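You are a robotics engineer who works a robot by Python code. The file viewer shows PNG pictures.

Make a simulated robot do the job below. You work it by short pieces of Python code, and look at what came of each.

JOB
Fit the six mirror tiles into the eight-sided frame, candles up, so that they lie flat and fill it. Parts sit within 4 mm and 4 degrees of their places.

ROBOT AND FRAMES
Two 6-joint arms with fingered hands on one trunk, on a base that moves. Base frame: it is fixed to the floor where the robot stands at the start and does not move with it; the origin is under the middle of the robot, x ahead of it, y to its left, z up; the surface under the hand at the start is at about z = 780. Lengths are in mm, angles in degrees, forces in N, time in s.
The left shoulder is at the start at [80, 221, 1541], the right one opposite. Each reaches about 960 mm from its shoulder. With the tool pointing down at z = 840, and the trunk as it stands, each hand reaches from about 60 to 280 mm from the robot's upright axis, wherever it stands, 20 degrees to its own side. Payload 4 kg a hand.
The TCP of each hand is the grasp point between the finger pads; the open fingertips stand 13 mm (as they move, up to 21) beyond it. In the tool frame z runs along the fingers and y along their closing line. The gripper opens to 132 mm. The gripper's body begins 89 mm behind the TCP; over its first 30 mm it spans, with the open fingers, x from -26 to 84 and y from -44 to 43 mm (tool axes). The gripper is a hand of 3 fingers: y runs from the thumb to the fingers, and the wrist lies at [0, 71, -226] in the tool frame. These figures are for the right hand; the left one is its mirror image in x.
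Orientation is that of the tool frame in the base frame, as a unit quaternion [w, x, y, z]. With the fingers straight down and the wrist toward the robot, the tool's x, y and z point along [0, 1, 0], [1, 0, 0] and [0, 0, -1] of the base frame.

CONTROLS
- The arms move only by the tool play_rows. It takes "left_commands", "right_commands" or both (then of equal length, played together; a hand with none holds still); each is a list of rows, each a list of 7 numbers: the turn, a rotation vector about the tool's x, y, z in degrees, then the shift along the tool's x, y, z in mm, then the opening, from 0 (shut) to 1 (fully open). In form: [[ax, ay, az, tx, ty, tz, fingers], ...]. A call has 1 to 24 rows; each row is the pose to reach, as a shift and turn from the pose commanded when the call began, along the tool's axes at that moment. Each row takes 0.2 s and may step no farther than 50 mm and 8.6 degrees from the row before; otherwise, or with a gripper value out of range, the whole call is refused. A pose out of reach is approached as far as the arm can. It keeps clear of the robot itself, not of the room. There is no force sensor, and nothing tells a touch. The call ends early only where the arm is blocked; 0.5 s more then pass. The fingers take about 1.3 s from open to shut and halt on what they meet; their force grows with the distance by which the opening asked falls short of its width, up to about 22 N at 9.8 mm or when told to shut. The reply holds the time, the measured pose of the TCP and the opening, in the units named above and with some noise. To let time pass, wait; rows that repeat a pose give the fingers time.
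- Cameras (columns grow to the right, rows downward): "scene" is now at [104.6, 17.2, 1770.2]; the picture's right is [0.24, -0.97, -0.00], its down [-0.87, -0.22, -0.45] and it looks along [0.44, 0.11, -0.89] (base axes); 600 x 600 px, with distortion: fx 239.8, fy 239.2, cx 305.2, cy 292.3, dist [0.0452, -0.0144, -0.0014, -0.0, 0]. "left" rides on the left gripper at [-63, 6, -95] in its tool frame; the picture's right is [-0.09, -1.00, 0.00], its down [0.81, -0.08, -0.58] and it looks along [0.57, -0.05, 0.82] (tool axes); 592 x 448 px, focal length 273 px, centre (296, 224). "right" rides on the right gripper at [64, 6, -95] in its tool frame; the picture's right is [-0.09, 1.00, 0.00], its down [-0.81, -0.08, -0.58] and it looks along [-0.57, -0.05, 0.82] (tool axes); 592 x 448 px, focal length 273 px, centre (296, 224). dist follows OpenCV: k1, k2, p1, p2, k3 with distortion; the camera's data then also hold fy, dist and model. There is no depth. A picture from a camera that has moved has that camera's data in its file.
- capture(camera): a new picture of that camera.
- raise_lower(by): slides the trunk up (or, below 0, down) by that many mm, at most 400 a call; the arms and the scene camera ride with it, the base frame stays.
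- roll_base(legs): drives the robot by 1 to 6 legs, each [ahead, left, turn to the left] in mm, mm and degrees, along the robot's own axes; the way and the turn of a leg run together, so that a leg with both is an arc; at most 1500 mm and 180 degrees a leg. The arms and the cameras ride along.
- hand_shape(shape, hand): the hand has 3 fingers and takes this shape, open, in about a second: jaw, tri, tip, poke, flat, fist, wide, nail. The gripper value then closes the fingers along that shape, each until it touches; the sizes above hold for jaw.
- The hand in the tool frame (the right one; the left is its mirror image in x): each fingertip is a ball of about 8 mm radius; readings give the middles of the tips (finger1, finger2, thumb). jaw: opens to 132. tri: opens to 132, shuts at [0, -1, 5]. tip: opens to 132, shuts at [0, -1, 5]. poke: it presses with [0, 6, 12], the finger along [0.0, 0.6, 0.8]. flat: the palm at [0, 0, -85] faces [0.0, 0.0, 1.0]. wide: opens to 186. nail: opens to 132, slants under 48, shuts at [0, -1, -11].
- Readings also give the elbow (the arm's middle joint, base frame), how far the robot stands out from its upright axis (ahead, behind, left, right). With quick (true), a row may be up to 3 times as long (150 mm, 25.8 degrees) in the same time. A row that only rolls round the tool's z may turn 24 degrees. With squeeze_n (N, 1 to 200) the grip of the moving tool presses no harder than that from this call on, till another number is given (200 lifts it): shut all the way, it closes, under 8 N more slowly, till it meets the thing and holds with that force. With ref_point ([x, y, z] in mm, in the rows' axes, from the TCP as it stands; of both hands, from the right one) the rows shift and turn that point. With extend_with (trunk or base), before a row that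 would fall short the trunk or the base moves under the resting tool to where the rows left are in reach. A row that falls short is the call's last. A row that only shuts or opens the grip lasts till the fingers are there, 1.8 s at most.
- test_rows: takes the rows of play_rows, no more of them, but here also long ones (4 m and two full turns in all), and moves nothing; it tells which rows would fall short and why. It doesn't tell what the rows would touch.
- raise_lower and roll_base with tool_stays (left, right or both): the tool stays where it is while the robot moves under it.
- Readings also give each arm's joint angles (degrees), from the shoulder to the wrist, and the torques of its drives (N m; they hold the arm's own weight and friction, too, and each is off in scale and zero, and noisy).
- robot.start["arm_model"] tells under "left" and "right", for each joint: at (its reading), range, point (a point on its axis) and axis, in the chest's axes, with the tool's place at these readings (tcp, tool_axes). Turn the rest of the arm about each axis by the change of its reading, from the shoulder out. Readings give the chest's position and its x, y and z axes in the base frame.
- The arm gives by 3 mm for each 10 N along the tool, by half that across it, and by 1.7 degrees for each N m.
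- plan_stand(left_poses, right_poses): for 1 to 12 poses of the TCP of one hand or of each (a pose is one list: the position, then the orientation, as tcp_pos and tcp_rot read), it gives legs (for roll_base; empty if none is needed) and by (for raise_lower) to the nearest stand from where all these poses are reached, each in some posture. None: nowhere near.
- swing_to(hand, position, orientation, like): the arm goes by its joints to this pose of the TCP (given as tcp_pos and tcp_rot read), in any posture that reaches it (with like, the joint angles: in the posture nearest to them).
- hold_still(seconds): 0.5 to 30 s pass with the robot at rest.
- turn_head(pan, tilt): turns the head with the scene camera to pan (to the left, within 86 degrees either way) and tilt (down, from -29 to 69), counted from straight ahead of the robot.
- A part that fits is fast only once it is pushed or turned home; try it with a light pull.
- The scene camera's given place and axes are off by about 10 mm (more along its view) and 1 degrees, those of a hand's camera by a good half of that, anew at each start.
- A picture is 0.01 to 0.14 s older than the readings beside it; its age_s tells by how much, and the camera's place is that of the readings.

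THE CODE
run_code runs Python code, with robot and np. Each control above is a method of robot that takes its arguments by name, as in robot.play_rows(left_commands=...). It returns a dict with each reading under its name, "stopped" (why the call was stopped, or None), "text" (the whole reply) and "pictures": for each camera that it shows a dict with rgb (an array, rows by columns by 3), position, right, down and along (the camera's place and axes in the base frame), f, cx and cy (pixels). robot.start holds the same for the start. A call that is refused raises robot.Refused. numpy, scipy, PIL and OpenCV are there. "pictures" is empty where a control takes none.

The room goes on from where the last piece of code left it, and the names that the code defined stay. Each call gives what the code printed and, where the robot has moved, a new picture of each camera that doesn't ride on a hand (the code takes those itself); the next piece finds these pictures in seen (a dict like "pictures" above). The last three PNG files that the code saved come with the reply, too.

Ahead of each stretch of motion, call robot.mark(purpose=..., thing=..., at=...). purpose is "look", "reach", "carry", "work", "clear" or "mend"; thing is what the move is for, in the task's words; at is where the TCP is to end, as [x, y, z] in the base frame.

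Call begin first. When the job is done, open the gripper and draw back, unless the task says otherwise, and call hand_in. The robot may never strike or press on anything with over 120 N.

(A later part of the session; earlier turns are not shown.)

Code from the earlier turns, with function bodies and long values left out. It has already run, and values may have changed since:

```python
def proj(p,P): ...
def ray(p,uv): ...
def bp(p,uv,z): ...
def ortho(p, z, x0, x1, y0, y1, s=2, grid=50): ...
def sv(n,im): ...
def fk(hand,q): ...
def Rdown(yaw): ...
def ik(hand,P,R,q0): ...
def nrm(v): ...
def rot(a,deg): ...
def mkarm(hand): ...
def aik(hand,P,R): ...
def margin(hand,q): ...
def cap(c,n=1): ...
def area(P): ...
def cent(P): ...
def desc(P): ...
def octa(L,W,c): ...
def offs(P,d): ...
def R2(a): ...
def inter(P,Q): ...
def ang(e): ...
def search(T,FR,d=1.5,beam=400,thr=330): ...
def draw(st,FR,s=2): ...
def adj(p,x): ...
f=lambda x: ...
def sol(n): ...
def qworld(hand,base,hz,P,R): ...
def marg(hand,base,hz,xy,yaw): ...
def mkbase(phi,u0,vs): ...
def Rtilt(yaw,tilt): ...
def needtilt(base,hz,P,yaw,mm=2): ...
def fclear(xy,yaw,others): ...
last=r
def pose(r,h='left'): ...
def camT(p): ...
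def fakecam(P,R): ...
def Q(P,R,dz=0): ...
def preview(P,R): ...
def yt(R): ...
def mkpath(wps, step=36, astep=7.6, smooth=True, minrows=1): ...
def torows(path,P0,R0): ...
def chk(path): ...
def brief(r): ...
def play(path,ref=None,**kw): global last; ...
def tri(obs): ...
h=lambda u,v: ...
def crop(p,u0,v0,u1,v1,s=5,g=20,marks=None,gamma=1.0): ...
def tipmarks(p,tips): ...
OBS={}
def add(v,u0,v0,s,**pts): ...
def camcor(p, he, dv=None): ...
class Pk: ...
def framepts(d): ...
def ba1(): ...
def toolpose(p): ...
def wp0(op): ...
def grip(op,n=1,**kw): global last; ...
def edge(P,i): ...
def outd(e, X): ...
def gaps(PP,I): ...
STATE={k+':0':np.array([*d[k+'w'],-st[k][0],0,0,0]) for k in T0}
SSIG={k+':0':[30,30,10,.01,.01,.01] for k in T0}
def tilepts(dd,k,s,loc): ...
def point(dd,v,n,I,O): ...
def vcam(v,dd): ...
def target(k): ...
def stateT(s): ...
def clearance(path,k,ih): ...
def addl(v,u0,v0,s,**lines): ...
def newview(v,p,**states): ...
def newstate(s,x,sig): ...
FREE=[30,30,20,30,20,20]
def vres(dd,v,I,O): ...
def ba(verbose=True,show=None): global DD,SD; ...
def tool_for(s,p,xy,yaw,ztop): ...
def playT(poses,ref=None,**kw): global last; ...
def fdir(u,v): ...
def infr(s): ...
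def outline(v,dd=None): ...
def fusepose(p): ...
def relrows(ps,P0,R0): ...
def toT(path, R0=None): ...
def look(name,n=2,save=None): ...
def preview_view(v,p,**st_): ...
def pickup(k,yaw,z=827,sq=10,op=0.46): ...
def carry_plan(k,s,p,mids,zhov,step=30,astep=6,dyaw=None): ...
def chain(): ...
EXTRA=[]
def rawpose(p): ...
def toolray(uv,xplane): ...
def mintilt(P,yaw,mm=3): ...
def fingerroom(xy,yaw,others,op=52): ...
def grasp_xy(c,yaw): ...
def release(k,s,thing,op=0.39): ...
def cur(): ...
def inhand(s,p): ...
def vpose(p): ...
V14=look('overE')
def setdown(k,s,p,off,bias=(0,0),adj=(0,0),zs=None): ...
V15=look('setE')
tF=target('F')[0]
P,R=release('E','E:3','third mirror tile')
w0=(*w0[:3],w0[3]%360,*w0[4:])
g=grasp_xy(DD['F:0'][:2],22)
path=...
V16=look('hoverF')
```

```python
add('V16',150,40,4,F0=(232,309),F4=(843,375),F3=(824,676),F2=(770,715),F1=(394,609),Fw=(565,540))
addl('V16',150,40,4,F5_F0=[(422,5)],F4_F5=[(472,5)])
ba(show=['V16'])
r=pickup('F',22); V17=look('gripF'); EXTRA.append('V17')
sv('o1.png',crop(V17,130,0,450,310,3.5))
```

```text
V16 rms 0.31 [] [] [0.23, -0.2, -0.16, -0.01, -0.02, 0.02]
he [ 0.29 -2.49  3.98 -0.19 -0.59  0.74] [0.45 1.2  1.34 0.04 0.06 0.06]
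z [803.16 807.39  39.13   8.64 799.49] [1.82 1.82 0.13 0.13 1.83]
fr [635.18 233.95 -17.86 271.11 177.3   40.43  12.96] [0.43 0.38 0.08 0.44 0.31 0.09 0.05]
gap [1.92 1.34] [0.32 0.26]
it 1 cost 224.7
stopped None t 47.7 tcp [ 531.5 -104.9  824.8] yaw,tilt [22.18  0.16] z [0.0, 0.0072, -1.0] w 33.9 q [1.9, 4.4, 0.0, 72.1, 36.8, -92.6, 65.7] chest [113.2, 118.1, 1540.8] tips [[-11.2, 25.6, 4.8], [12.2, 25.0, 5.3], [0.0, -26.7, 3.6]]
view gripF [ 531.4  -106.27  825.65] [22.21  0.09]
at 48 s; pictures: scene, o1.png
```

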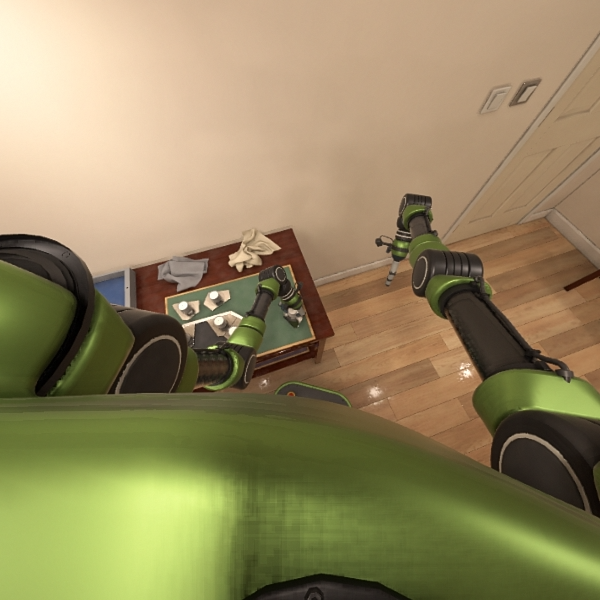

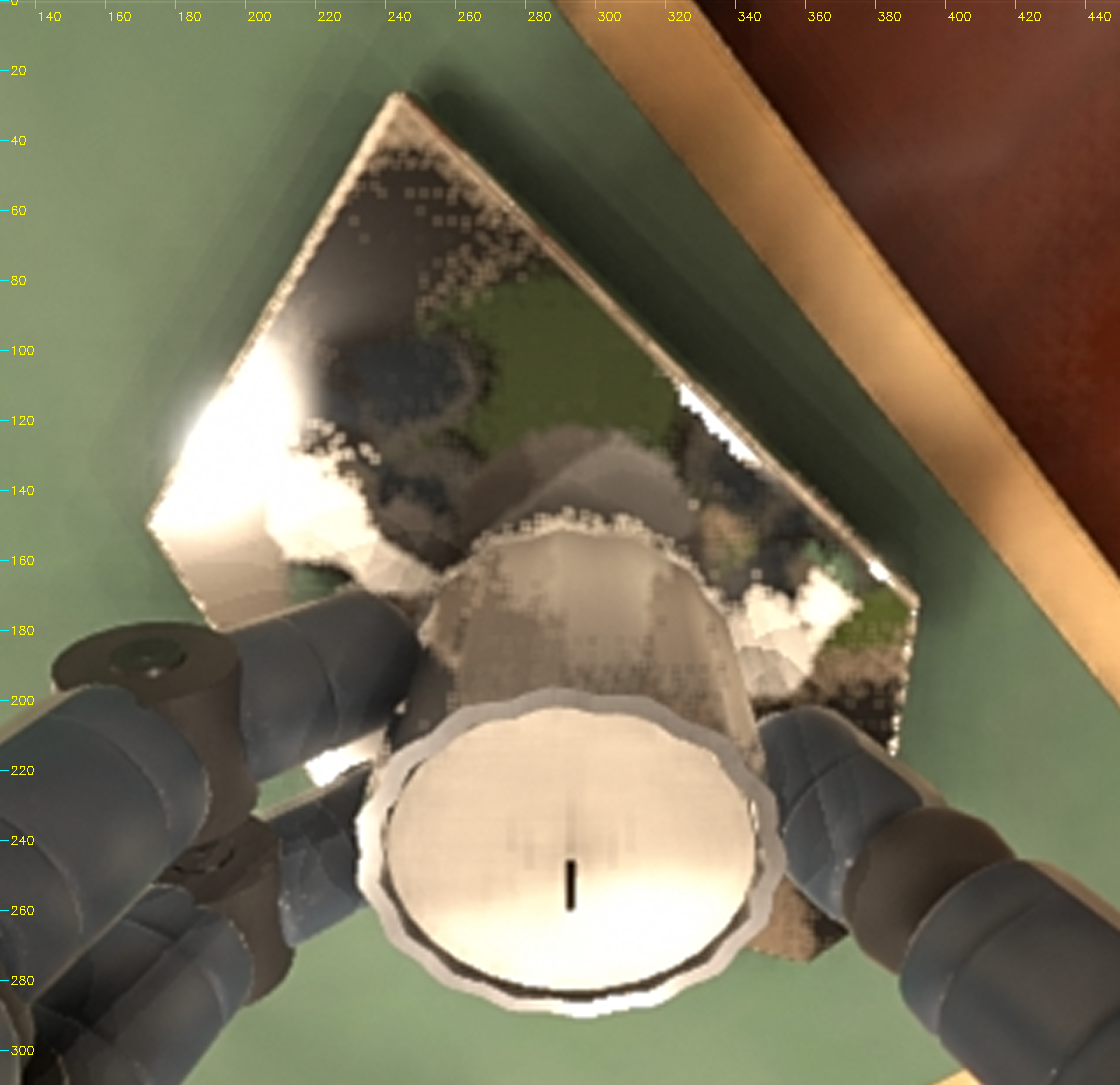

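```python
newstate('F:1',[*DD['F:0'][:3],0,0,0],[30,30,10,0.3,1,1]); newview('V17',V17,F='F:1')
add('V17',130,0,3.5,F5=(400,88),F0=(145,526),F4=(921,599),F2=(811,962),Fw=(571,860))
addl('V17',130,0,3.5,F0_F1=[(211,622),(312,783)],F3_F4=[(897,754)],F2_F3=[(847,933)],F1_F2=[(748,950)])
ba(show=['V17'])
CH=(np.array(last['chest position']),np.array(last['chest axes']).T)
path=carry_plan('F','F:1',V17,[(531,-104,852,20,1,0),(528,-75,868,0,7,0),(520,-30,872,-22,15,0),(510,25,872,-45,16,0),(500,90,872,-62,12,0),(500,160,870,-69,4,0),(540,255,868,-71,0,0),lambda w,g,y:(g[0]-10,g[1]-6,860,y,0,0)],848,step=34,astep=7.2)
chk(path); print(robot.test_rows(left_commands=relrows(toT(path),*cur()))['text'])
```

```text
V17 rms 0.54 [] [('F2_F3', -1.3)] [-0.0, -0.0, 0.68, 0.01, 0.01, -0.0]
he [ 0.28 -2.54  4.01 -0.18 -0.59  0.74] [0.45 1.2  1.34 0.04 0.06 0.06]
z [803.02 807.25  39.17   8.65 799.35] [1.82 1.82 0.12 0.13 1.83]
fr [635.18 233.98 -17.85 271.16 177.36  40.44  12.96] [0.43 0.38 0.08 0.44 0.31 0.09 0.05]
gap [1.95 1.32] [0.32 0.26]
it 2 cost 232.3
inhand [-1.29  1.63 23.55] target [608.02 314.17] yaw -71.16962052115866
min clearance to candles 26.2 at 21 lowest z [812. 821. 825. 829. 829. 829. 828. 828. 828. 827. 827. 828. 829. 831. 832. 834. 835. 835. 835. 833. 829. 823.]
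joint margins [20, 15, 12, 9, 7, 6, 6, 6, 5, 5, 5, 5, 5, 5, 5, 8, 11, 14, 18, 21, 23, 25]
[ 531.12 -104.66  844.51   20.65    0.73    0.  ] [  2.   4.  76.  36. -95.  66.] 20
[530.22 -96.45 856.16  14.8    2.56   0.  ] [   1.    3.   80.   33. -100.   63.] 15
[529.21 -86.69 861.55   8.06   4.58   0.  ] [   0.    1.   82.   30. -103.   58.] 12
[528.2  -76.93 866.93   1.33   6.6    0.  ] [  -0.   -0.   85.   26. -106.   53.] 9
[526.07 -64.17 868.96  -5.3    8.93   0.  ] [  -1.   -3.   88.   22. -108.   47.] 7
[523.67 -50.66 870.16 -11.9   11.33   0.  ] [  -1.   -5.   92.   18. -109.   41.] 6
[521.27 -37.15 871.36 -18.51  13.73   0.  ] [  -1.   -8.   95.   14. -109.   34.] 6
[518.56 -22.09 872.   -25.31  15.14   0.  ] [  -1.  -11.   98.   11. -109.   26.] 6
[515.51  -5.3  872.   -32.33  15.45   0.  ] [   1.  -13.  100.    7. -110.   17.] 5
[512.46  11.49 872.   -39.35  15.75   0.  ] [   2.  -15.  102.    3. -110.    8.] 5
[509.22  30.1  872.   -46.33  15.69   0.  ] [   5.  -18.  103.   -1. -110.   -2.] 5
[505.19  56.26 872.   -53.17  14.08   0.  ] [   8.  -20.  105.   -6. -110.  -13.] 5
[501.17  82.41 872.   -60.02  12.47   0.  ] [  11.  -22.  106.  -11. -110.  -23.] 5
[500.   113.55 871.33 -64.35   9.31   0.  ] [  15.  -23.  107.  -16. -110.  -33.] 5
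[500.   146.72 870.38 -67.67   5.52   0.  ] [  20.  -24.  107.  -22. -110.  -41.] 5
[507.72 178.34 869.61 -69.39   3.23   0.  ] [  26.  -24.  106.  -27. -107.  -49.] 8
[520.6  208.92 868.97 -70.03   1.94   0.  ] [  34.  -23.  105.  -31. -104.  -57.] 11
[533.47 239.5  868.33 -70.67   0.65   0.  ] [  41.  -22.  104.  -35. -101.  -63.] 14
[551.87 266.15 866.38 -71.03   0.     0.  ] [ 47. -19. 102. -37. -97. -69.] 18
[575.94 288.75 863.1  -71.1    0.     0.  ] [ 52. -16.  98. -38. -94. -73.] 21
[599.79 310.77 858.71 -71.17   0.     0.  ] [ 56. -12.  94. -39. -92. -76.] 23
[608.71 316.13 848.   -71.17   0.     0.  ] [ 57. -10.  91. -39. -90. -76.] 25
left hand would fall short: row 15, 16, 17, 18, 19, 20 (row 15: the arm would meet the robot's body; short by 26.0 mm and 4.0 degrees; another posture of the arm reaches the last pose; with extend_with the robot looks for a place from which the rows are in reach)
left fingertips at the last pose, as now bent (base frame): [[608.0, 286.0, 842.0], [630.0, 295.0, 842.0], [602.0, 339.0, 843.0]]
at 48 s; pictures: scene
```

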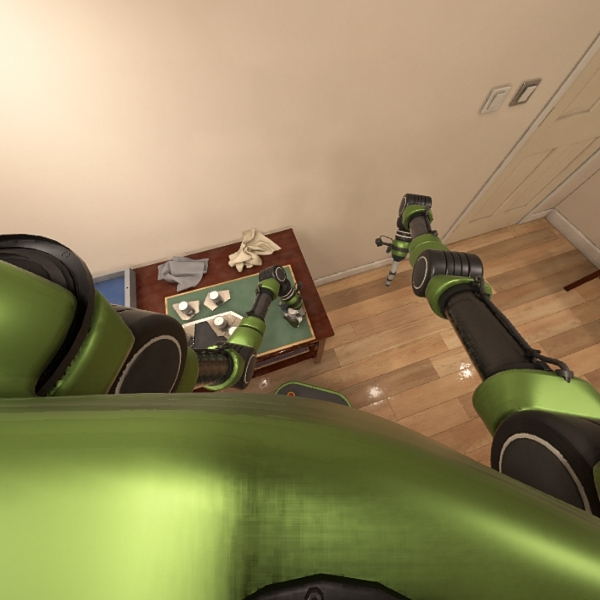

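```python
path=carry_plan('F','F:1',V17,[(532,-104,852,20,1,0),(542,-80,870,0,8,0),(560,-35,884,-25,17,0),(578,15,900,-49,18,0),(592,80,908,-65,11,0),(600,160,904,-71,5,0),(605,245,897,-71,1,0),lambda w,g,y:(g[0]-2,g[1]-10,872,y,0,0)],848,step=36,astep=7.2)
print(len(path),robot.test_rows(left_commands=relrows(toT(path),*cur()))['text'])
```

```text
inhand [-1.29  1.63 23.55] target [608.02 314.17] yaw -71.16962052115866
min clearance to candles 8.4 at 12 lowest z [812. 822. 826. 830. 832. 834. 836. 838. 842. 846. 850. 855. 859. 865. 867. 867. 867. 866. 863. 856. 841. 825.]
joint margins [19, 15, 12, 9, 7, 5, 5, 5, 3, 2, 2, 1, 0, 0, 1, 3, 5, 8, 12, 17, 22, 25]
22 every row is in reach
left fingertips at the last pose, as now bent (base frame): [[608.0, 286.0, 842.0], [630.0, 295.0, 842.0], [602.0, 339.0, 843.0]]
at 48 s; pictures: scene
```

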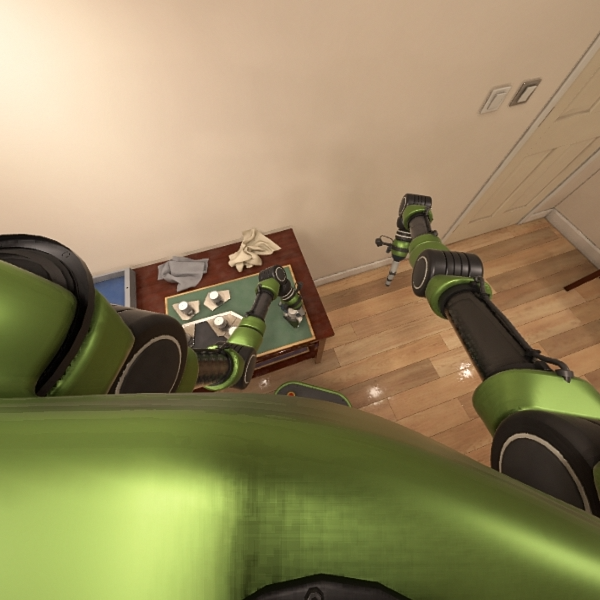

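```python
path=carry_plan('F','F:1',V17,[(532,-104,852,20,1,0),(545,-88,866,0,7,0),(565,-62,872,-25,16,0),(580,-35,877,-50,17,0),(590,0,892,-68,14,0),(596,55,910,-71,12,0),(600,160,907,-71,8,0),(605,245,898,-71,2,0),lambda w,g,y:(g[0]-2,g[1]-10,872,y,0,0)],848,step=41,astep=7.8)
tx=robot.test_rows(left_commands=relrows(toT(path),*cur()))['text']; print(len(path),tx)
if tx.startswith('every row') and len(path)<=24:
    robot.mark(purpose='carry',thing='fourth mirror tile',at=[*map(float,path[-1][:3])])
    r=playT(toT(path)); V18=look('overF'); EXTRA.append('V18')
    sv('o1.png',crop(V18,0,0,592,400,2.7))
```

```text
inhand [-1.29  1.63 23.55] target [608.02 314.17] yaw -71.16962052115866
min clearance to candles 11.4 at 18 lowest z [815. 822. 825. 828. 828. 827. 827. 828. 829. 830. 833. 839. 846. 857. 866. 868. 868. 867. 865. 859. 844. 826.]
joint margins [19, 15, 11, 8, 7, 6, 6, 5, 4, 4, 4, 2, 2, 1, 1, 3, 5, 8, 11, 16, 22, 25]
22 every row is in reach
left fingertips at the last pose, as now bent (base frame): [[608.0, 286.0, 842.0], [630.0, 295.0, 842.0], [602.0, 339.0, 843.0]]
stopped None t 52.6 tcp [610.2 314.4 846.5] yaw,tilt [-71.13   0.32] z [-0.001, -0.0062, -1.0] w 34.3 q [57.2, -9.9, 0.0, 90.8, -38.8, -89.5, -76.1] chest [114.1, 120.5, 1540.9] tips [[-11.2, 25.6, 4.8], [11.8, 23.7, 5.2], [0.0, -26.7, 3.6]]
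view overF [610.16 314.18 846.19] [-71.19   0.29]
at 53 s; pictures: scene, o1.png
```

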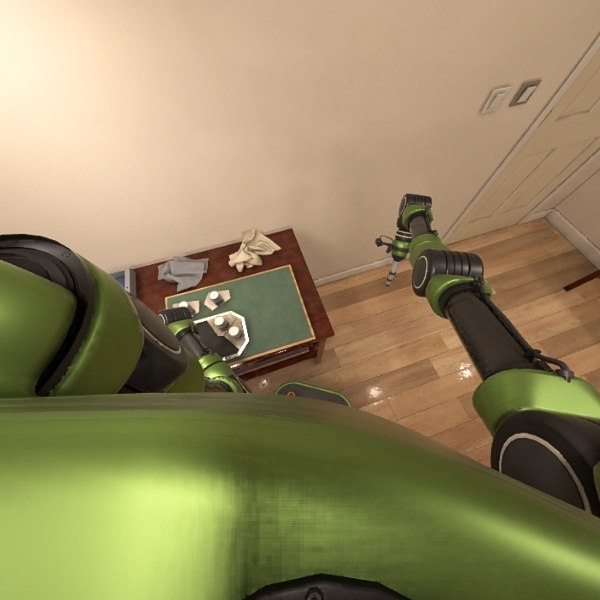

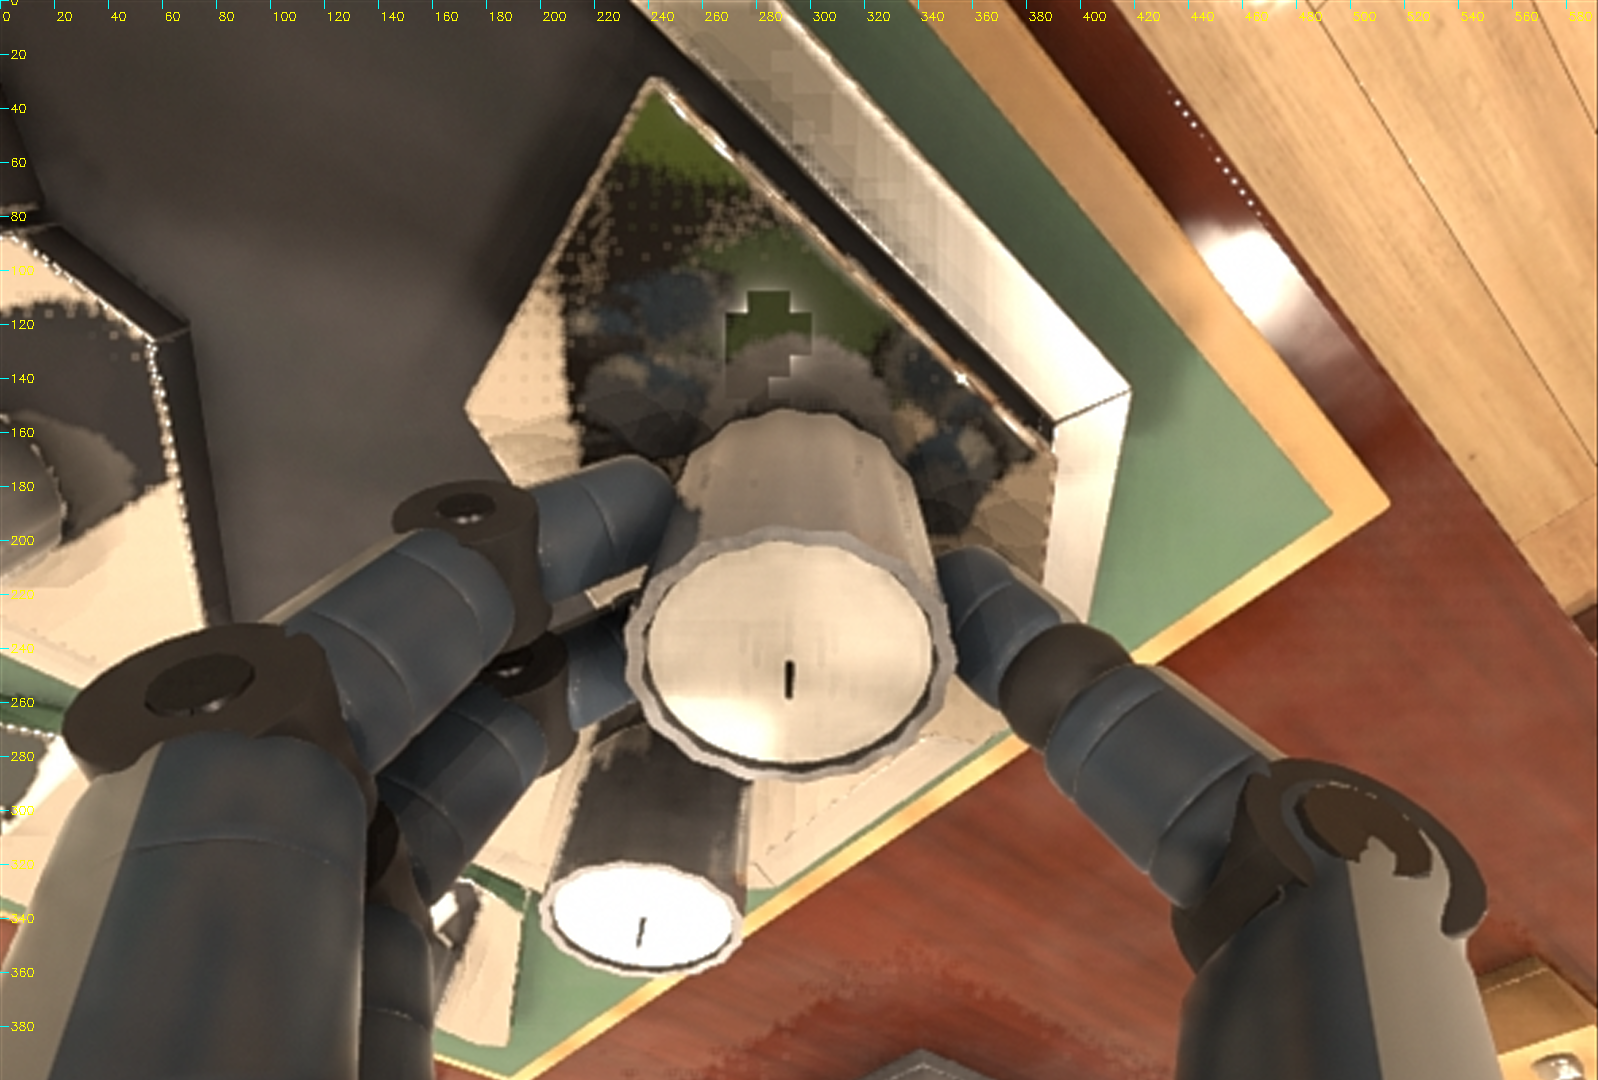

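```python
newstate('F:2',[608,314,-17.8,20,0,0],FREE); newview('V18',V18,F='F:2')
add('V18',0,0,2.7,F5=(654,72),F0=(463,406),F4=(1056,457),Fw=(790,661),i4=(1054,425),o4=(1133,389),o2=(775,888),C1=(156,341),C1b=(188,326),C2=(12,232),C2b=(55,224),Ew=(643,917),A2=(524,905),A1=(508,1046))
addl('V18',0,0,2.7,F0_F1=[(506,483),(596,609)],F3_F4=[(1046,585)],i4_i5=[(630,3)],o4_o5=[(780,3)],o3_o4=[(1090,620)],C0_C1=[(206,622)])
ba(show=['V18']); infr('F:2'); infr('E:f'); infr('C:f'); print(inhand('F:2',V18), SD['F:2']); 
import io,contextlib
b=io.StringIO()
with contextlib.redirect_stdout(b): chain()
print('\n'.join(b.getvalue().split('\n')[-8:]))
sv('o1.png',crop(V18,150,0,450,360,3,marks=outline('V18')))
```

```text
V18 rms 0.89 [('F4', [1.3, 0.8]), ('A2', [-0.3, 4.0])] [('F0_F1', 1.8), ('i4_i5', -1.0)] [-0.36, 0.38, -0.05, 0.03, -0.08, -0.09]
he [ 0.7  -3.09  4.35 -0.21 -0.64  0.76] [0.35 1.06 1.29 0.04 0.05 0.06]
z [802.39 806.76  39.22   8.53 798.88] [1.7  1.71 0.12 0.12 1.72]
fr [635.47 233.81 -17.88 271.24 177.34  40.43  12.98] [0.3  0.29 0.07 0.39 0.28 0.08 0.05]
gap [2.03 1.25] [0.31 0.25]
it 2 cost 257.9
F:2 off nominal (u,v,yaw) [ 1.23 -1.33] 0.67 bottom over floor 14.78 tilt [ 0.02 -1.18]
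E:f off nominal (u,v,yaw) [1.75 0.56] 0.02 bottom over floor -0.02 tilt [-0.  0.]
C:f off nominal (u,v,yaw) [-0.1  -0.11] 0.06 bottom over floor 0.94 tilt [-0.11  0.27]
(array([-1.24,  1.64, 23.95]), array([[ 0.81,  0.59, -0.02],
       [ 0.59, -0.81, -0.  ],
       [-0.02, -0.01, -1.  ]])) [0.42 0.39 0.24 0.42 0.35 0.45]
V12 [-0.61  0.77  1.2 ] [ 0.06 -0.08  0.16]
V13 [-0.61  1.47 -0.06] [ 0.06 -0.19  0.01]
V14 [-1.09  1.69  0.1 ] [0.24 0.05 0.04]
V15 [-0.48  1.22  1.09] [0.21 0.07 0.08]
V16 [-1.01  0.18  0.05] [-0.14 -0.05 -0.07]
V17 [-2.03  2.05 -0.48] [0.26 0.02 0.14]
V18 [-1.99  0.58 -0.42] [-0.07  0.07  0.12]
at 53 s; pictures: o1.png
```

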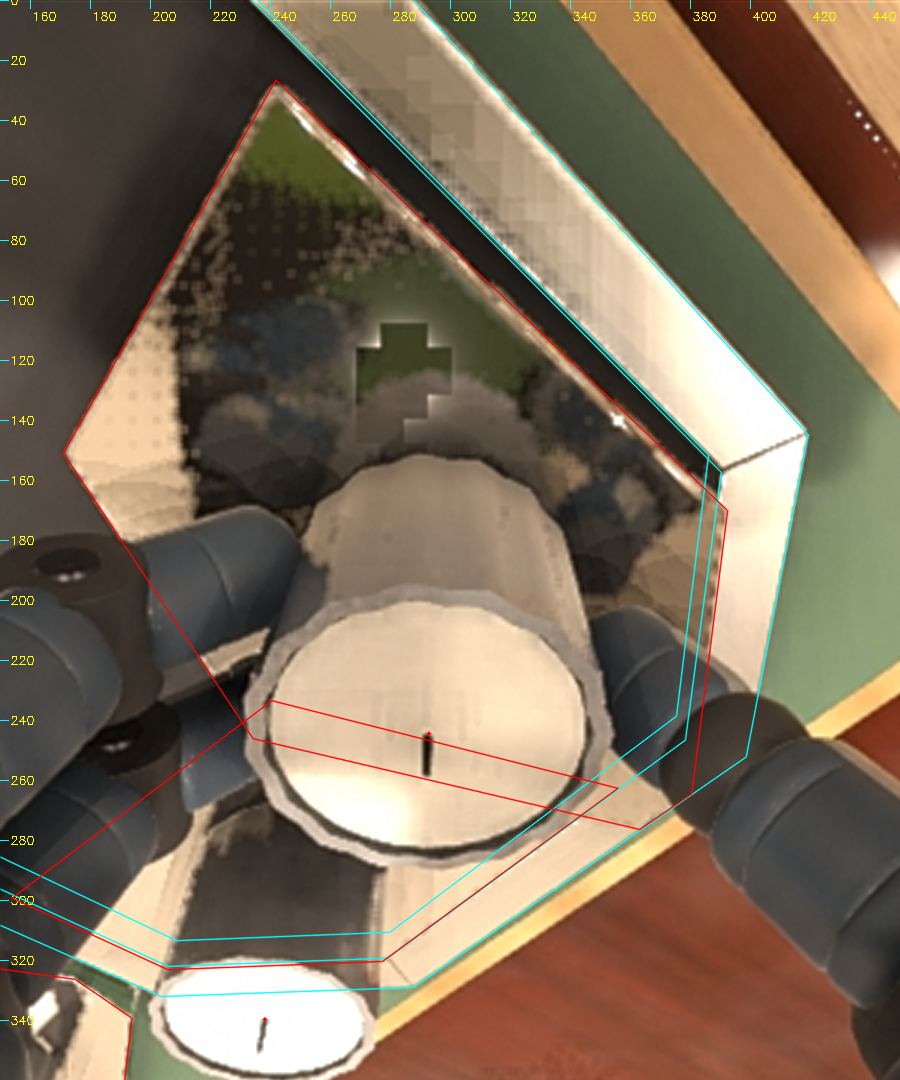

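```python
OBS['V18'].pop('A2')
for k in 'CE': STATE[k+':f'][3]=5.8; SSIG[k+':f']=[30,30,10,0.3,.3,.3]
STATE['E:f'][:3]=DD['E:3'][:3]; SSIG['E:f']=[.8,.8,.5,.3,.3,.3]
ba(show=['V18']); infr('F:2'); infr('E:f')
r=setdown('F','F:2',V18,(1.8,-5),bias=(0.3,0.2),adj=(-0.4,0.4),zs=[(0.7,11.5),(1,8),(1,4),(0.45,2.2),(0,1.2),(0,-0.8)]); V19=look('setF'); EXTRA.append('V19')
sv('o1.png',crop(V19,0,0,450,380,3.2))
```

```text
V18 rms 0.58 [('F4', [1.2, 0.8])] [('F0_F1', 1.8)] [-0.32, 0.41, -0.12, 0.03, -0.05, -0.09]
he [ 0.66 -3.1   4.38 -0.2  -0.63  0.76] [0.35 1.06 1.29 0.04 0.05 0.06]
z [802.35 806.67  39.22   8.55 798.78] [1.7  1.71 0.12 0.12 1.72]
fr [635.47 233.83 -17.88 271.26 177.39  40.44  12.98] [0.28 0.28 0.07 0.38 0.27 0.08 0.05]
gap [1.99 1.29] [0.31 0.26]
it 1 cost 249.8
F:2 off nominal (u,v,yaw) [ 1.2  -1.31] 0.67 bottom over floor 14.71 tilt [ 0.02 -1.14]
E:f off nominal (u,v,yaw) [ 0.49 -0.05] 0.01 bottom over floor 0.78 tilt [ 0.02 -0.02]
to [609.05 316.5  831.34] [-71.9  -0.1] 27
stopped None t 54.2 tcp [608.5 317.8 832.5] yaw,tilt [-71.58  -0.28] z [-0.0181, -0.0009, -0.9998] w 34.6 q [57.4, -8.8, 0.0, 87.2, -39.3, -88.1, -75.7] chest [113.9, 120.4, 1540.9] tips [[-11.2, 25.6, 4.8], [11.8, 23.7, 5.2], [0.0, -26.7, 3.6]]
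view setF [609.3  317.   832.77] [-71.69  -0.32]
at 54 s; pictures: scene, o1.png
```

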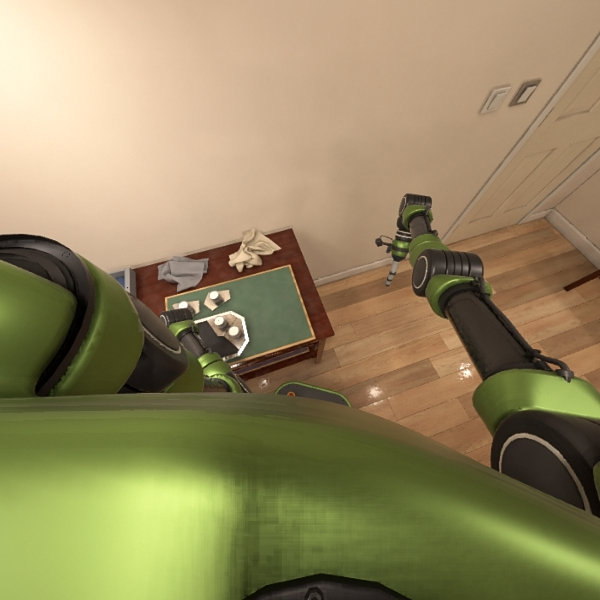

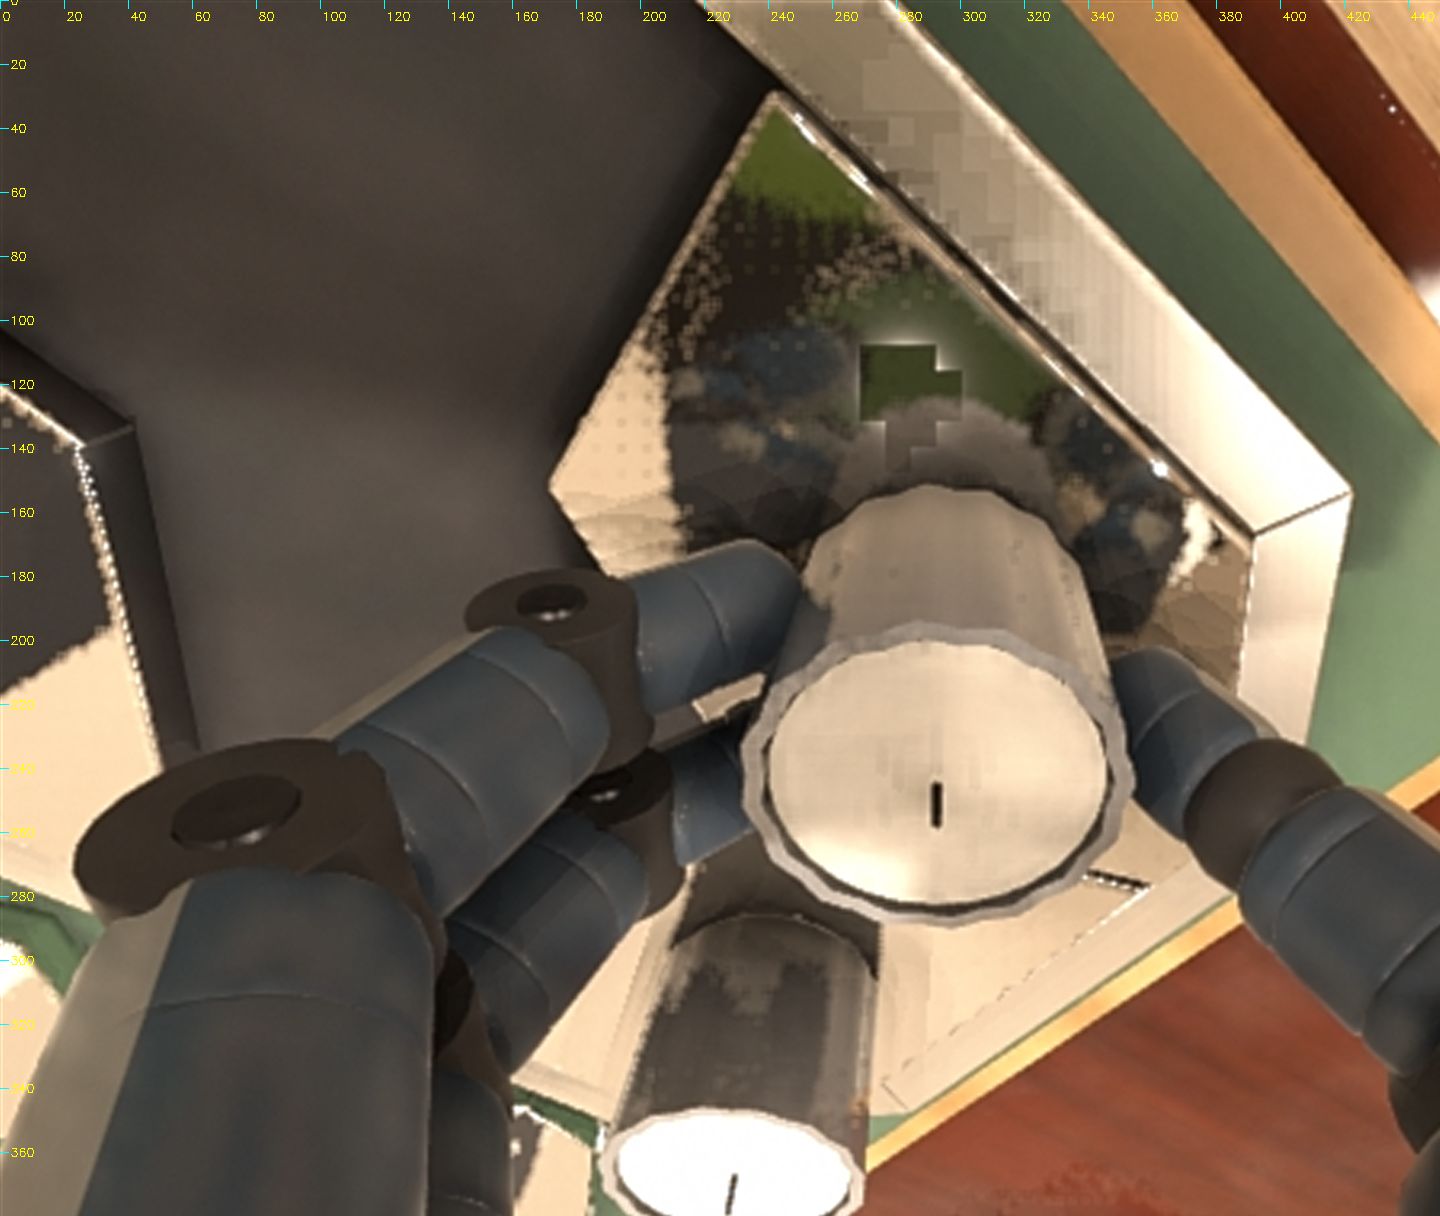

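```python
newstate('F:3',[608,314,-17.8,5,0,0],FREE); newview('V19',V19,F='F:3')
add('V19',0,0,3.2,F5=(775,87),F0=(548,485),F4=(1254,545),Fw=(937,783),F2=(1148,884),i4=(1252,535),o4=(1354,490),o2=(906,1113),i2=(882,1085),C1=(81,446),C1b=(134,424),Ew=(735,1175),E0=(1147,892))
addl('V19',0,0,3.2,F0_F1=[(599,570),(703,722)],F1_F2=[(1090,869)],E0_E1=[(1088,879)],i4_i5=[(697,3)],o4_o5=[(893,3)],o3_o4=[(1307,745)],C0_C1=[(163,765)],C1_C2=[(3,388)])
ba(show=['V19']); infr('F:3'); infr('E:f'); infr('C:f')
CH=(np.array(last['chest position']),np.array(last['chest axes']).T)
P,R=cur(); tA=target('A')[0]; oth=[target(k)[0] for k in 'CDEF']
def testpose(P1,R1):
    rows=relrows([(np.array(P1,float),R1,0.4)],*cur()); return robot.test_rows(left_commands=rows)['text'].split('\n')[0]
for y in (-105,-115,-125):
    yp=y+188.1
    print(y,round(margin('left',Q([819.3,259.1,827],Rdown(y)))),'place',round(yp),[round(margin('left',Q([*tA,z],Rdown(yp)))) for z in(831,850,905)],'room',round(fingerroom(tA,yp,oth)),Q([*tA,850],Rdown(yp)))
for P_ in [(819,259,850),(810,259,865),(790,255,880),(760,250,895),(700,245,905),(640,230,905),(574,214,900)]:
    print(P_,[(y,mintilt(P_,y)) for y in range(-110,91,20)])
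```

```text
V19 rms 0.57 [('F2', [1.9, -0.1]), ('o2', [1.5, 0.4])] [] [-0.02, 0.13, -0.32, -0.02, 0.02, -0.09]
he [ 0.74 -3.11  4.41 -0.19 -0.65  0.77] [0.31 1.01 1.27 0.04 0.05 0.05]
z [802.36 806.67  39.22   8.59 798.79] [1.65 1.67 0.12 0.11 1.68]
fr [635.51 233.74 -17.87 271.17 177.37  40.42  12.99] [0.24 0.24 0.06 0.36 0.27 0.08 0.05]
gap [1.95 1.3 ] [0.31 0.25]
it 3 cost 266.8
F:3 off nominal (u,v,yaw) [-0.3   0.87] -0.38 bottom over floor 0.64 tilt [-0.39 -0.17]
E:f off nominal (u,v,yaw) [0.07 0.24] -0.12 bottom over floor 0.88 tilt [0.16 0.07]
C:f off nominal (u,v,yaw) [-0.07 -0.03] 0.12 bottom over floor 0.89 tilt [-0.08  0.28]
-105 37 place 83 [21, 18, 11] room 10 [ 65.16 -15.86   0.    96.16  36.87 -96.89  65.91]
-115 41 place 73 [15, 13, 5] room 17 [  63.96  -14.25    0.     94.84   34.23 -102.16   58.92]
-125 44 place 63 [11, 8, 0] room 24 [  62.48  -12.78    0.     93.59   31.02 -106.87   51.72]
(819, 259, 850) [(-110, 0), (-90, 0), (-70, 0), (-50, 0), (-30, 1), (-10, 3), (10, 3), (30, 2), (50, 0), (70, 0), (90, 0)]
(810, 259, 865) [(-110, 0), (-90, 0), (-70, 0), (-50, 0), (-30, 0), (-10, 0), (10, 0), (30, 0), (50, 0), (70, 0), (90, 0)]
(790, 255, 880) [(-110, 0), (-90, 0), (-70, 0), (-50, 0), (-30, 0), (-10, 9), (10, 10), (30, 5), (50, 0), (70, 0), (90, 0)]
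(760, 250, 895) [(-110, 0), (-90, 0), (-70, 0), (-50, 0), (-30, 11), (-10, 16), (10, 17), (30, 14), (50, 6), (70, 0), (90, 0)]
(700, 245, 905) [(-110, 0), (-90, 0), (-70, 0), (-50, 6), (-30, 16), (-10, 20), (10, 21), (30, 19), (50, 13), (70, 0), (90, 0)]
(640, 230, 905) [(-110, 0), (-90, 0), (-70, 0), (-50, 9), (-30, 17), (-10, 20), (10, 20), (30, 18), (50, 13), (70, 0), (90, 0)]
(574, 214, 900) [(-110, 0), (-90, 0), (-70, 0), (-50, 9), (-30, 15), (-10, 18), (10, 18), (30, 15), (50, 9), (70, 0), (90, 0)]
at 54 s; pictures: none, as the robot has not moved
```

```python
gA=grasp_xy(DD['A:0'][:2],-115)
route=[wp0(0.4),(609,317,880,-75,0,.4),(*gA,890,-115,0,.4),(*gA,827,-115,0,.4),(816,259,852,-108,0,0),(806,258,868,-60,3,0),(795,256,876,-20,11,0),(788,255,880,15,12,0),(776,253,892,45,7,0),(740,248,904,65,2,0),(620,222,904,73,1,0),(580,214,885,73,0,0),(574,212,831,73,0,0)]
print(robot.test_rows(left_commands=relrows(toT(np.array(route[1:],float)),*cur()))['text'])
```

```text
every row is in reach
left fingertips at the last pose, as now bent (base frame): [[593.0, 233.0, 826.0], [570.0, 238.0, 826.0], [566.0, 187.0, 827.0]]
at 54 s; pictures: scene
```

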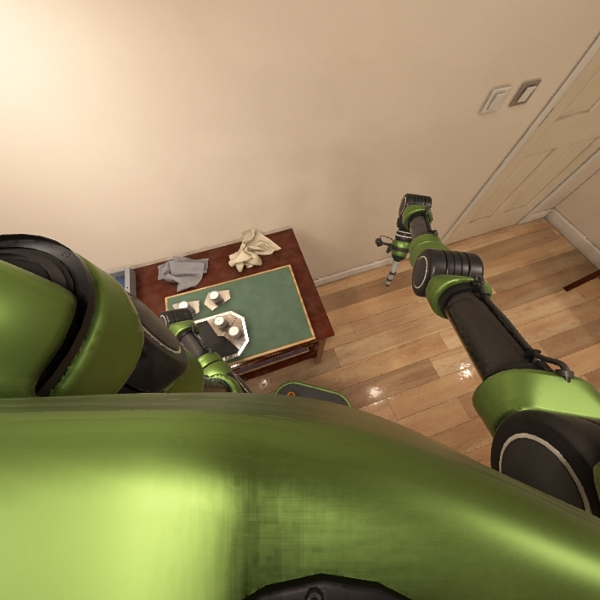

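```python
P,R=release('F','F:3','fourth mirror tile'); w0=wp0(0.39)
STATE['F:f'][3]=5.8; SSIG['F:f']=[.8,.8,.5,.3,.3,.3]
path=mkpath([w0,(P[0],P[1],872,w0[3],0,0.39),(P[0]+26,P[1]-8,892,-77,0,0.42),(*gA,892,-115,0,0.5)],step=36,astep=8)
print(len(path),[round(margin('left',Q(w[:3],Rtilt(w[3],-w[4])))) for w in path])
robot.mark(purpose='reach',thing='fifth mirror tile',at=[*map(float,gA),892])
r=playT(toT(path,R)); V20=look('hoverA'); EXTRA.append('V20'); preview_view('V20',V20)
sv('o1.png',crop(V20,0,0,592,300,2.7))
```

```text
stopped None t 55.4 tcp [608.7 318.3 832.8] yaw,tilt [-71.58  -0.28] z [-0.0181, -0.0009, -0.9998] w 50.3 q [57.4, -8.7, 0.0, 87.2, -39.3, -88.1, -75.7] chest [113.9, 120.4, 1540.9] tips [[-12.0, 33.9, 5.2], [12.0, 33.1, 4.0], [-0.3, -34.1, 3.5]]
9 [25, 22, 22, 25, 29, 33, 37, 42, 44]
stopped None t 58.3 tcp [820.5 259.2 893.5] yaw,tilt [-115.29    0.2 ] z [0.0011, -0.0043, -1.0] w 65.4 q [47.8, 12.9, 0.0, 72.9, -38.0, -71.3, -106.1] chest [113.8, 119.7, 1541.5] tips [[-12.0, 40.7, 4.9], [12.0, 41.2, 4.6], [0.4, -40.6, 3.7]]
view hoverA [821.06 258.31 893.24] [-115.33    0.18]
at 58 s; pictures: scene, o1.png
```

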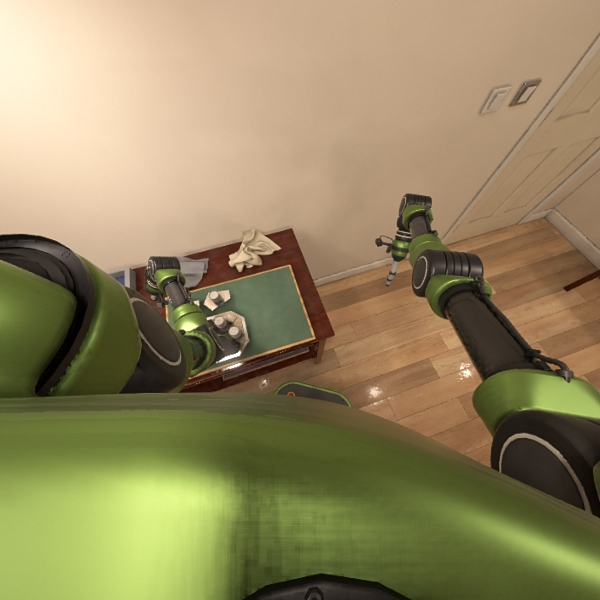

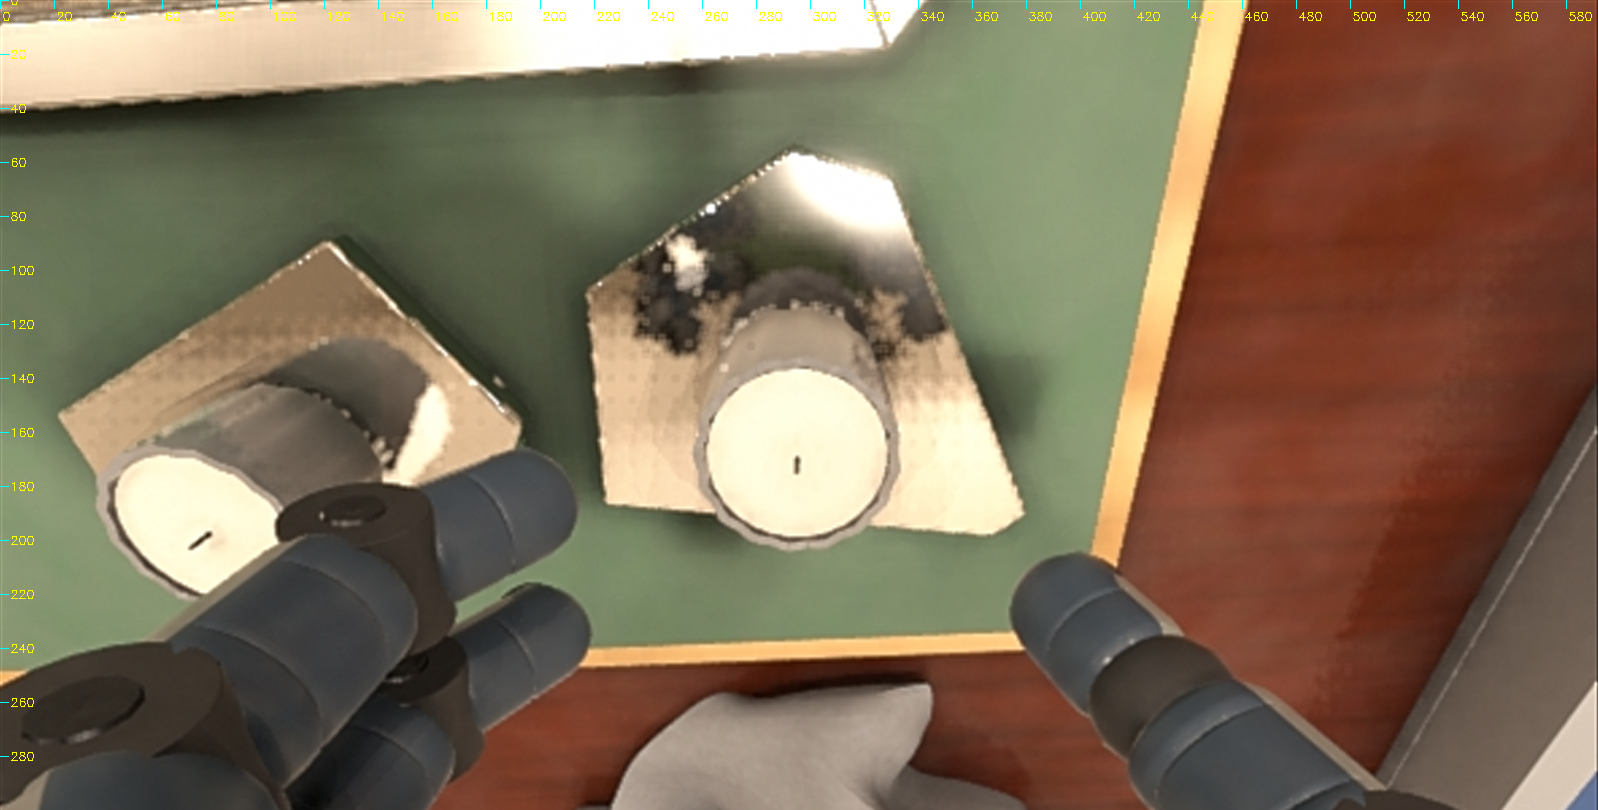

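```python
add('V20',0,0,2.7,A3=(793,149),A2=(892,175),A1=(1025,513),A0=(992,536),A5=(605,503),A4=(586,292),Aw=(797,457),B2=(331,240),B3=(57,414),B1=(523,426),Bw=(211,533),o1=(890,48))
addl('V20',0,0,2.7,o0_o1=[(3,111)],B3_B4=[(96,470)])
ba(show=['V20'])
r=pickup('A',-115); V21=look('gripA'); EXTRA.append('V21')
sv('o1.png',crop(V21,130,20,450,310,3.5))
```

```text
V20 rms 0.45 [('A5', [1.0, 0.6])] [] [0.14, 0.13, 0.1, -0.0, -0.01, 0.02]
he [ 0.78 -3.06  4.4  -0.19 -0.65  0.77] [0.28 0.98 1.26 0.04 0.05 0.05]
z [802.4  806.73  39.2    8.58 798.85] [1.63 1.64 0.11 0.11 1.65]
fr [635.5  233.72 -17.87 271.16 177.33  40.4   12.99] [0.22 0.22 0.06 0.34 0.25 0.08 0.05]
gap [1.91 1.3 ] [0.3  0.24]
it 2 cost 278.5
stopped None t 61.3 tcp [819.4 258.7 824.8] yaw,tilt [-114.82    0.34] z [-0.0013, -0.0059, -1.0] w 34.4 q [47.8, 16.6, 0.0, 55.9, -41.7, -61.5, -96.6] chest [114.0, 119.8, 1541.5] tips [[-11.8, 24.9, 4.5], [12.5, 26.6, 4.8], [0.3, -25.9, 4.1]]
view gripA [819.42 259.12 825.45] [-114.78    0.27]
at 61 s; pictures: scene, o1.png
```

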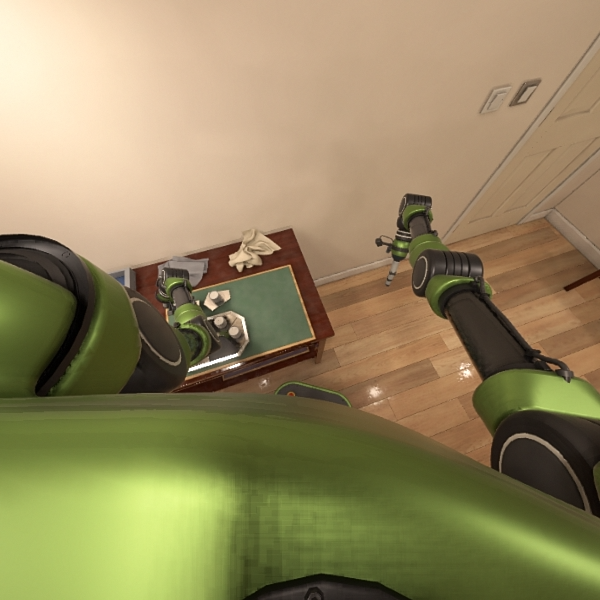

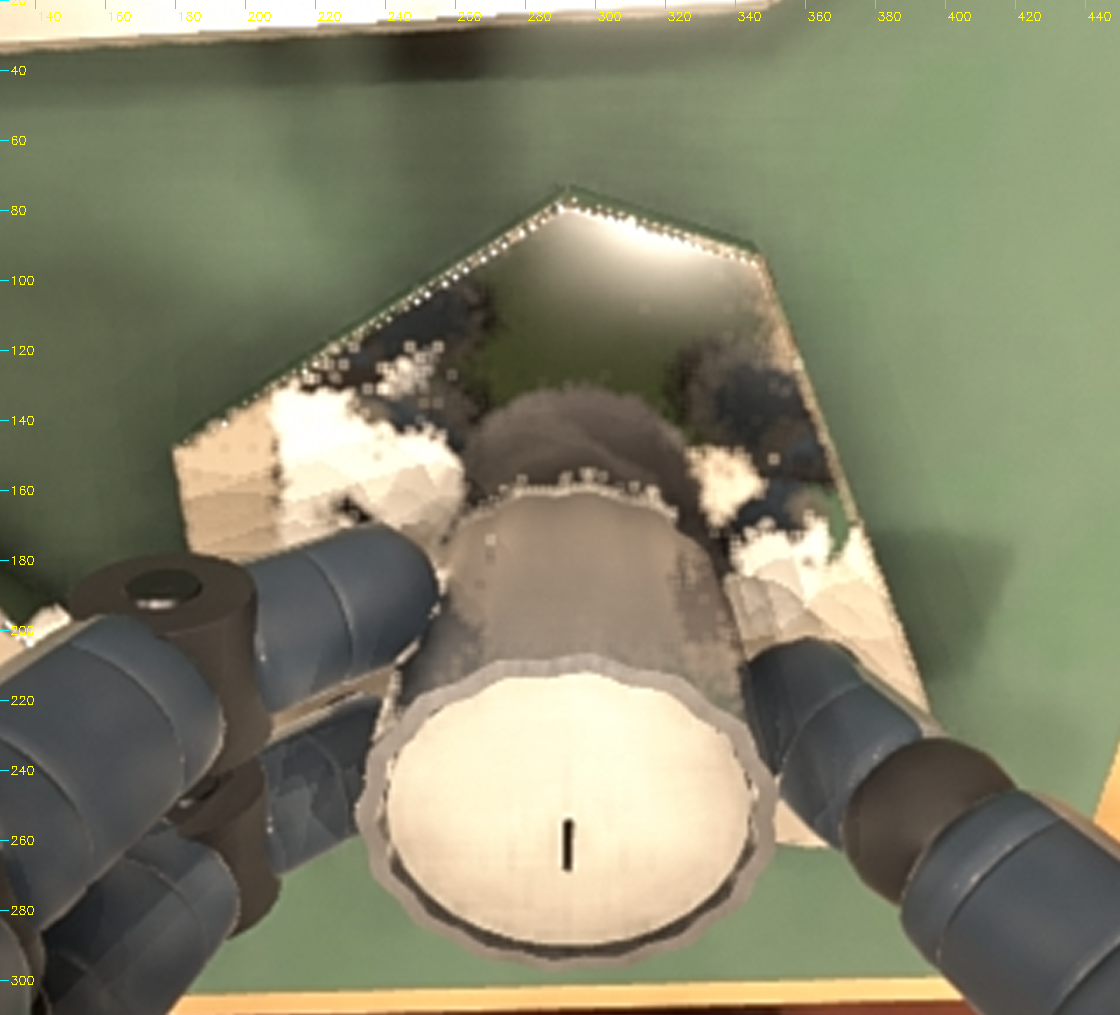

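```python
newstate('A:1',[*DD['A:0'][:3],0,0,0],[30,30,10,0.3,1,1]); newview('V21',V21,A='A:1')
add('V21',130,20,3.5,A3=(568,195),A2=(765,256),A4=(172,449),Aw=(568,820))
addl('V21',130,20,3.5,A4_A5=[(188,550)],A1_A2=[(927,708),(858,518)],A5_A0=[(780,845),(820,848)],o0_o1=[(3,55),(740,11)])
ba(show=['V21'])
CH=(np.array(last['chest position']),np.array(last['chest axes']).T)
path=carry_plan('A','A:1',V21,[(817,259,850,-110,0,0),(806,258,868,-60,4,0),(795,256,877,-20,12,0),(788,255,881,15,13,0),(776,253,893,45,9,0),(740,248,905,64,4,0),(620,222,903,72,2,0),lambda w,g,y:(g[0]+8,g[1]+2,888,y,0,0),lambda w,g,y:(*g,866,y,0,0)],847,step=36,astep=8.2,dyaw=188)
print(len(path)); n=len(path)//2+3
ps=toT(path); print(robot.test_rows(left_commands=relrows(ps[:n],*cur()))['text'].split('\n')[0], robot.test_rows(left_commands=relrows(ps[n:],*cur()))['text'].split('\n')[0]); print(path[n-1])
```

```text
V21 rms 0.16 [] [] [-0.64, 0.21, -0.03, 0.01, 0.02, -0.03]
he [ 0.83 -3.28  4.51 -0.19 -0.66  0.77] [0.28 0.96 1.26 0.04 0.05 0.05]
z [802.14 806.46  39.21   8.58 798.58] [1.61 1.62 0.11 0.11 1.63]
fr [635.58 233.72 -17.87 271.25 177.41  40.42  13.  ] [0.2  0.22 0.06 0.33 0.24 0.08 0.05]
gap [1.91 1.32] [0.3  0.24]
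it 2 cost 279.3
inhand [ 1.41  1.3  23.27] target [575.44 214.17] yaw 74.1669649818364
min clearance to candles 12.2 at 26 lowest z [813. 820. 822. 825. 827. 829. 831. 832. 832. 832. 833. 833. 833. 834. 835. 835. 837. 840. 844. 849. 854. 860. 866. 869. 869. 869. 865. 849. 826.]
joint margins [45, 42, 37, 33, 28, 24, 20, 17, 14, 12, 10, 8, 7, 5, 5, 5, 4, 4, 4, 5, 4, 5, 5, 5, 5, 6, 8, 12, 14]
29
every row is in reach left hand would fall short: row 7 (row 7: joint 5 at its end (1 is at the shoulder); short by 35.0 mm and 346.0 degrees; another posture of the arm reaches the last pose; with extend_with the robot looks for a place from which the rows are in reach)
[786.71 254.79 882.29  18.21  12.57   0.  ]
at 61 s; pictures: scene
```

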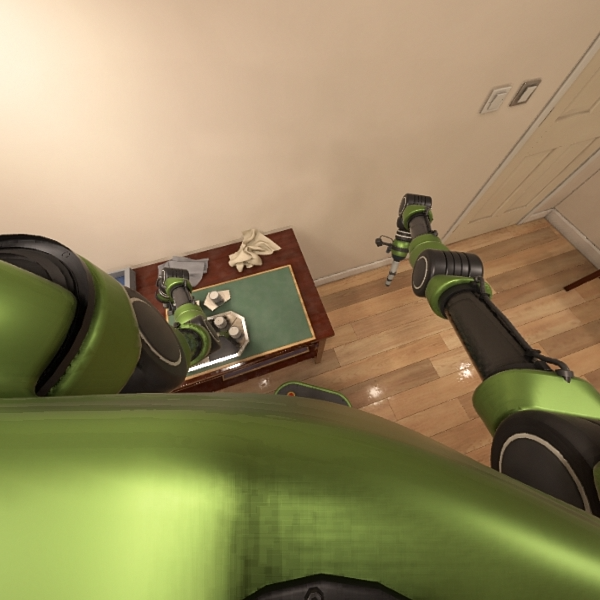

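```python
n=20
robot.mark(purpose='carry',thing='fifth mirror tile',at=[*map(float,path[-1][:3])])
r=playT(ps[:n]); EXTRA.append('x')
if not r['stopped']:
    tx=robot.test_rows(left_commands=relrows(ps[n:],*ps[n-1][:2]))['text']; print(tx.split('\n')[0])
    mid=cap('left',1)
    tips=r['left_fingertips']
    if tx.startswith('every row') and abs(tips[0][1]-tips[1][1])<4.5 and r['left_gripper_width']>32:
        r=playT(ps[n:],ps[n-1][:2]); V22=look('overA'); EXTRA.append('V22')
        sv('o1.png',crop(V22,0,0,592,400,2.7))
    else: sv('o1.png',mid['rgb'])
```

```text
stopped None t 65.8 tcp [777.6 253.9 891.8] yaw,tilt [42.31  9.44] z [0.1224, 0.1093, -0.9865] w 33.5 q [57.5, 15.3, 0.0, 70.7, 17.8, -111.2, 36.5] chest [113.7, 120.0, 1541.5] tips [[-11.9, 24.0, 5.1], [12.5, 26.6, 4.8], [0.3, -25.9, 4.1]]
every row is in reach
stopped None t 68.1 tcp [576.3 212.9 847. ] yaw,tilt [74.13  0.45] z [0.0011, 0.0079, -1.0] w 33.9 q [64.6, -14.5, 0.0, 95.1, 33.7, -101.5, 59.1] chest [114.0, 120.6, 1541.1] tips [[-11.9, 24.0, 5.1], [12.5, 26.6, 4.8], [0.3, -25.9, 4.1]]
view overA [577.33 212.69 847.66] [74.18  0.45]
at 68 s; pictures: scene, o1.png
```

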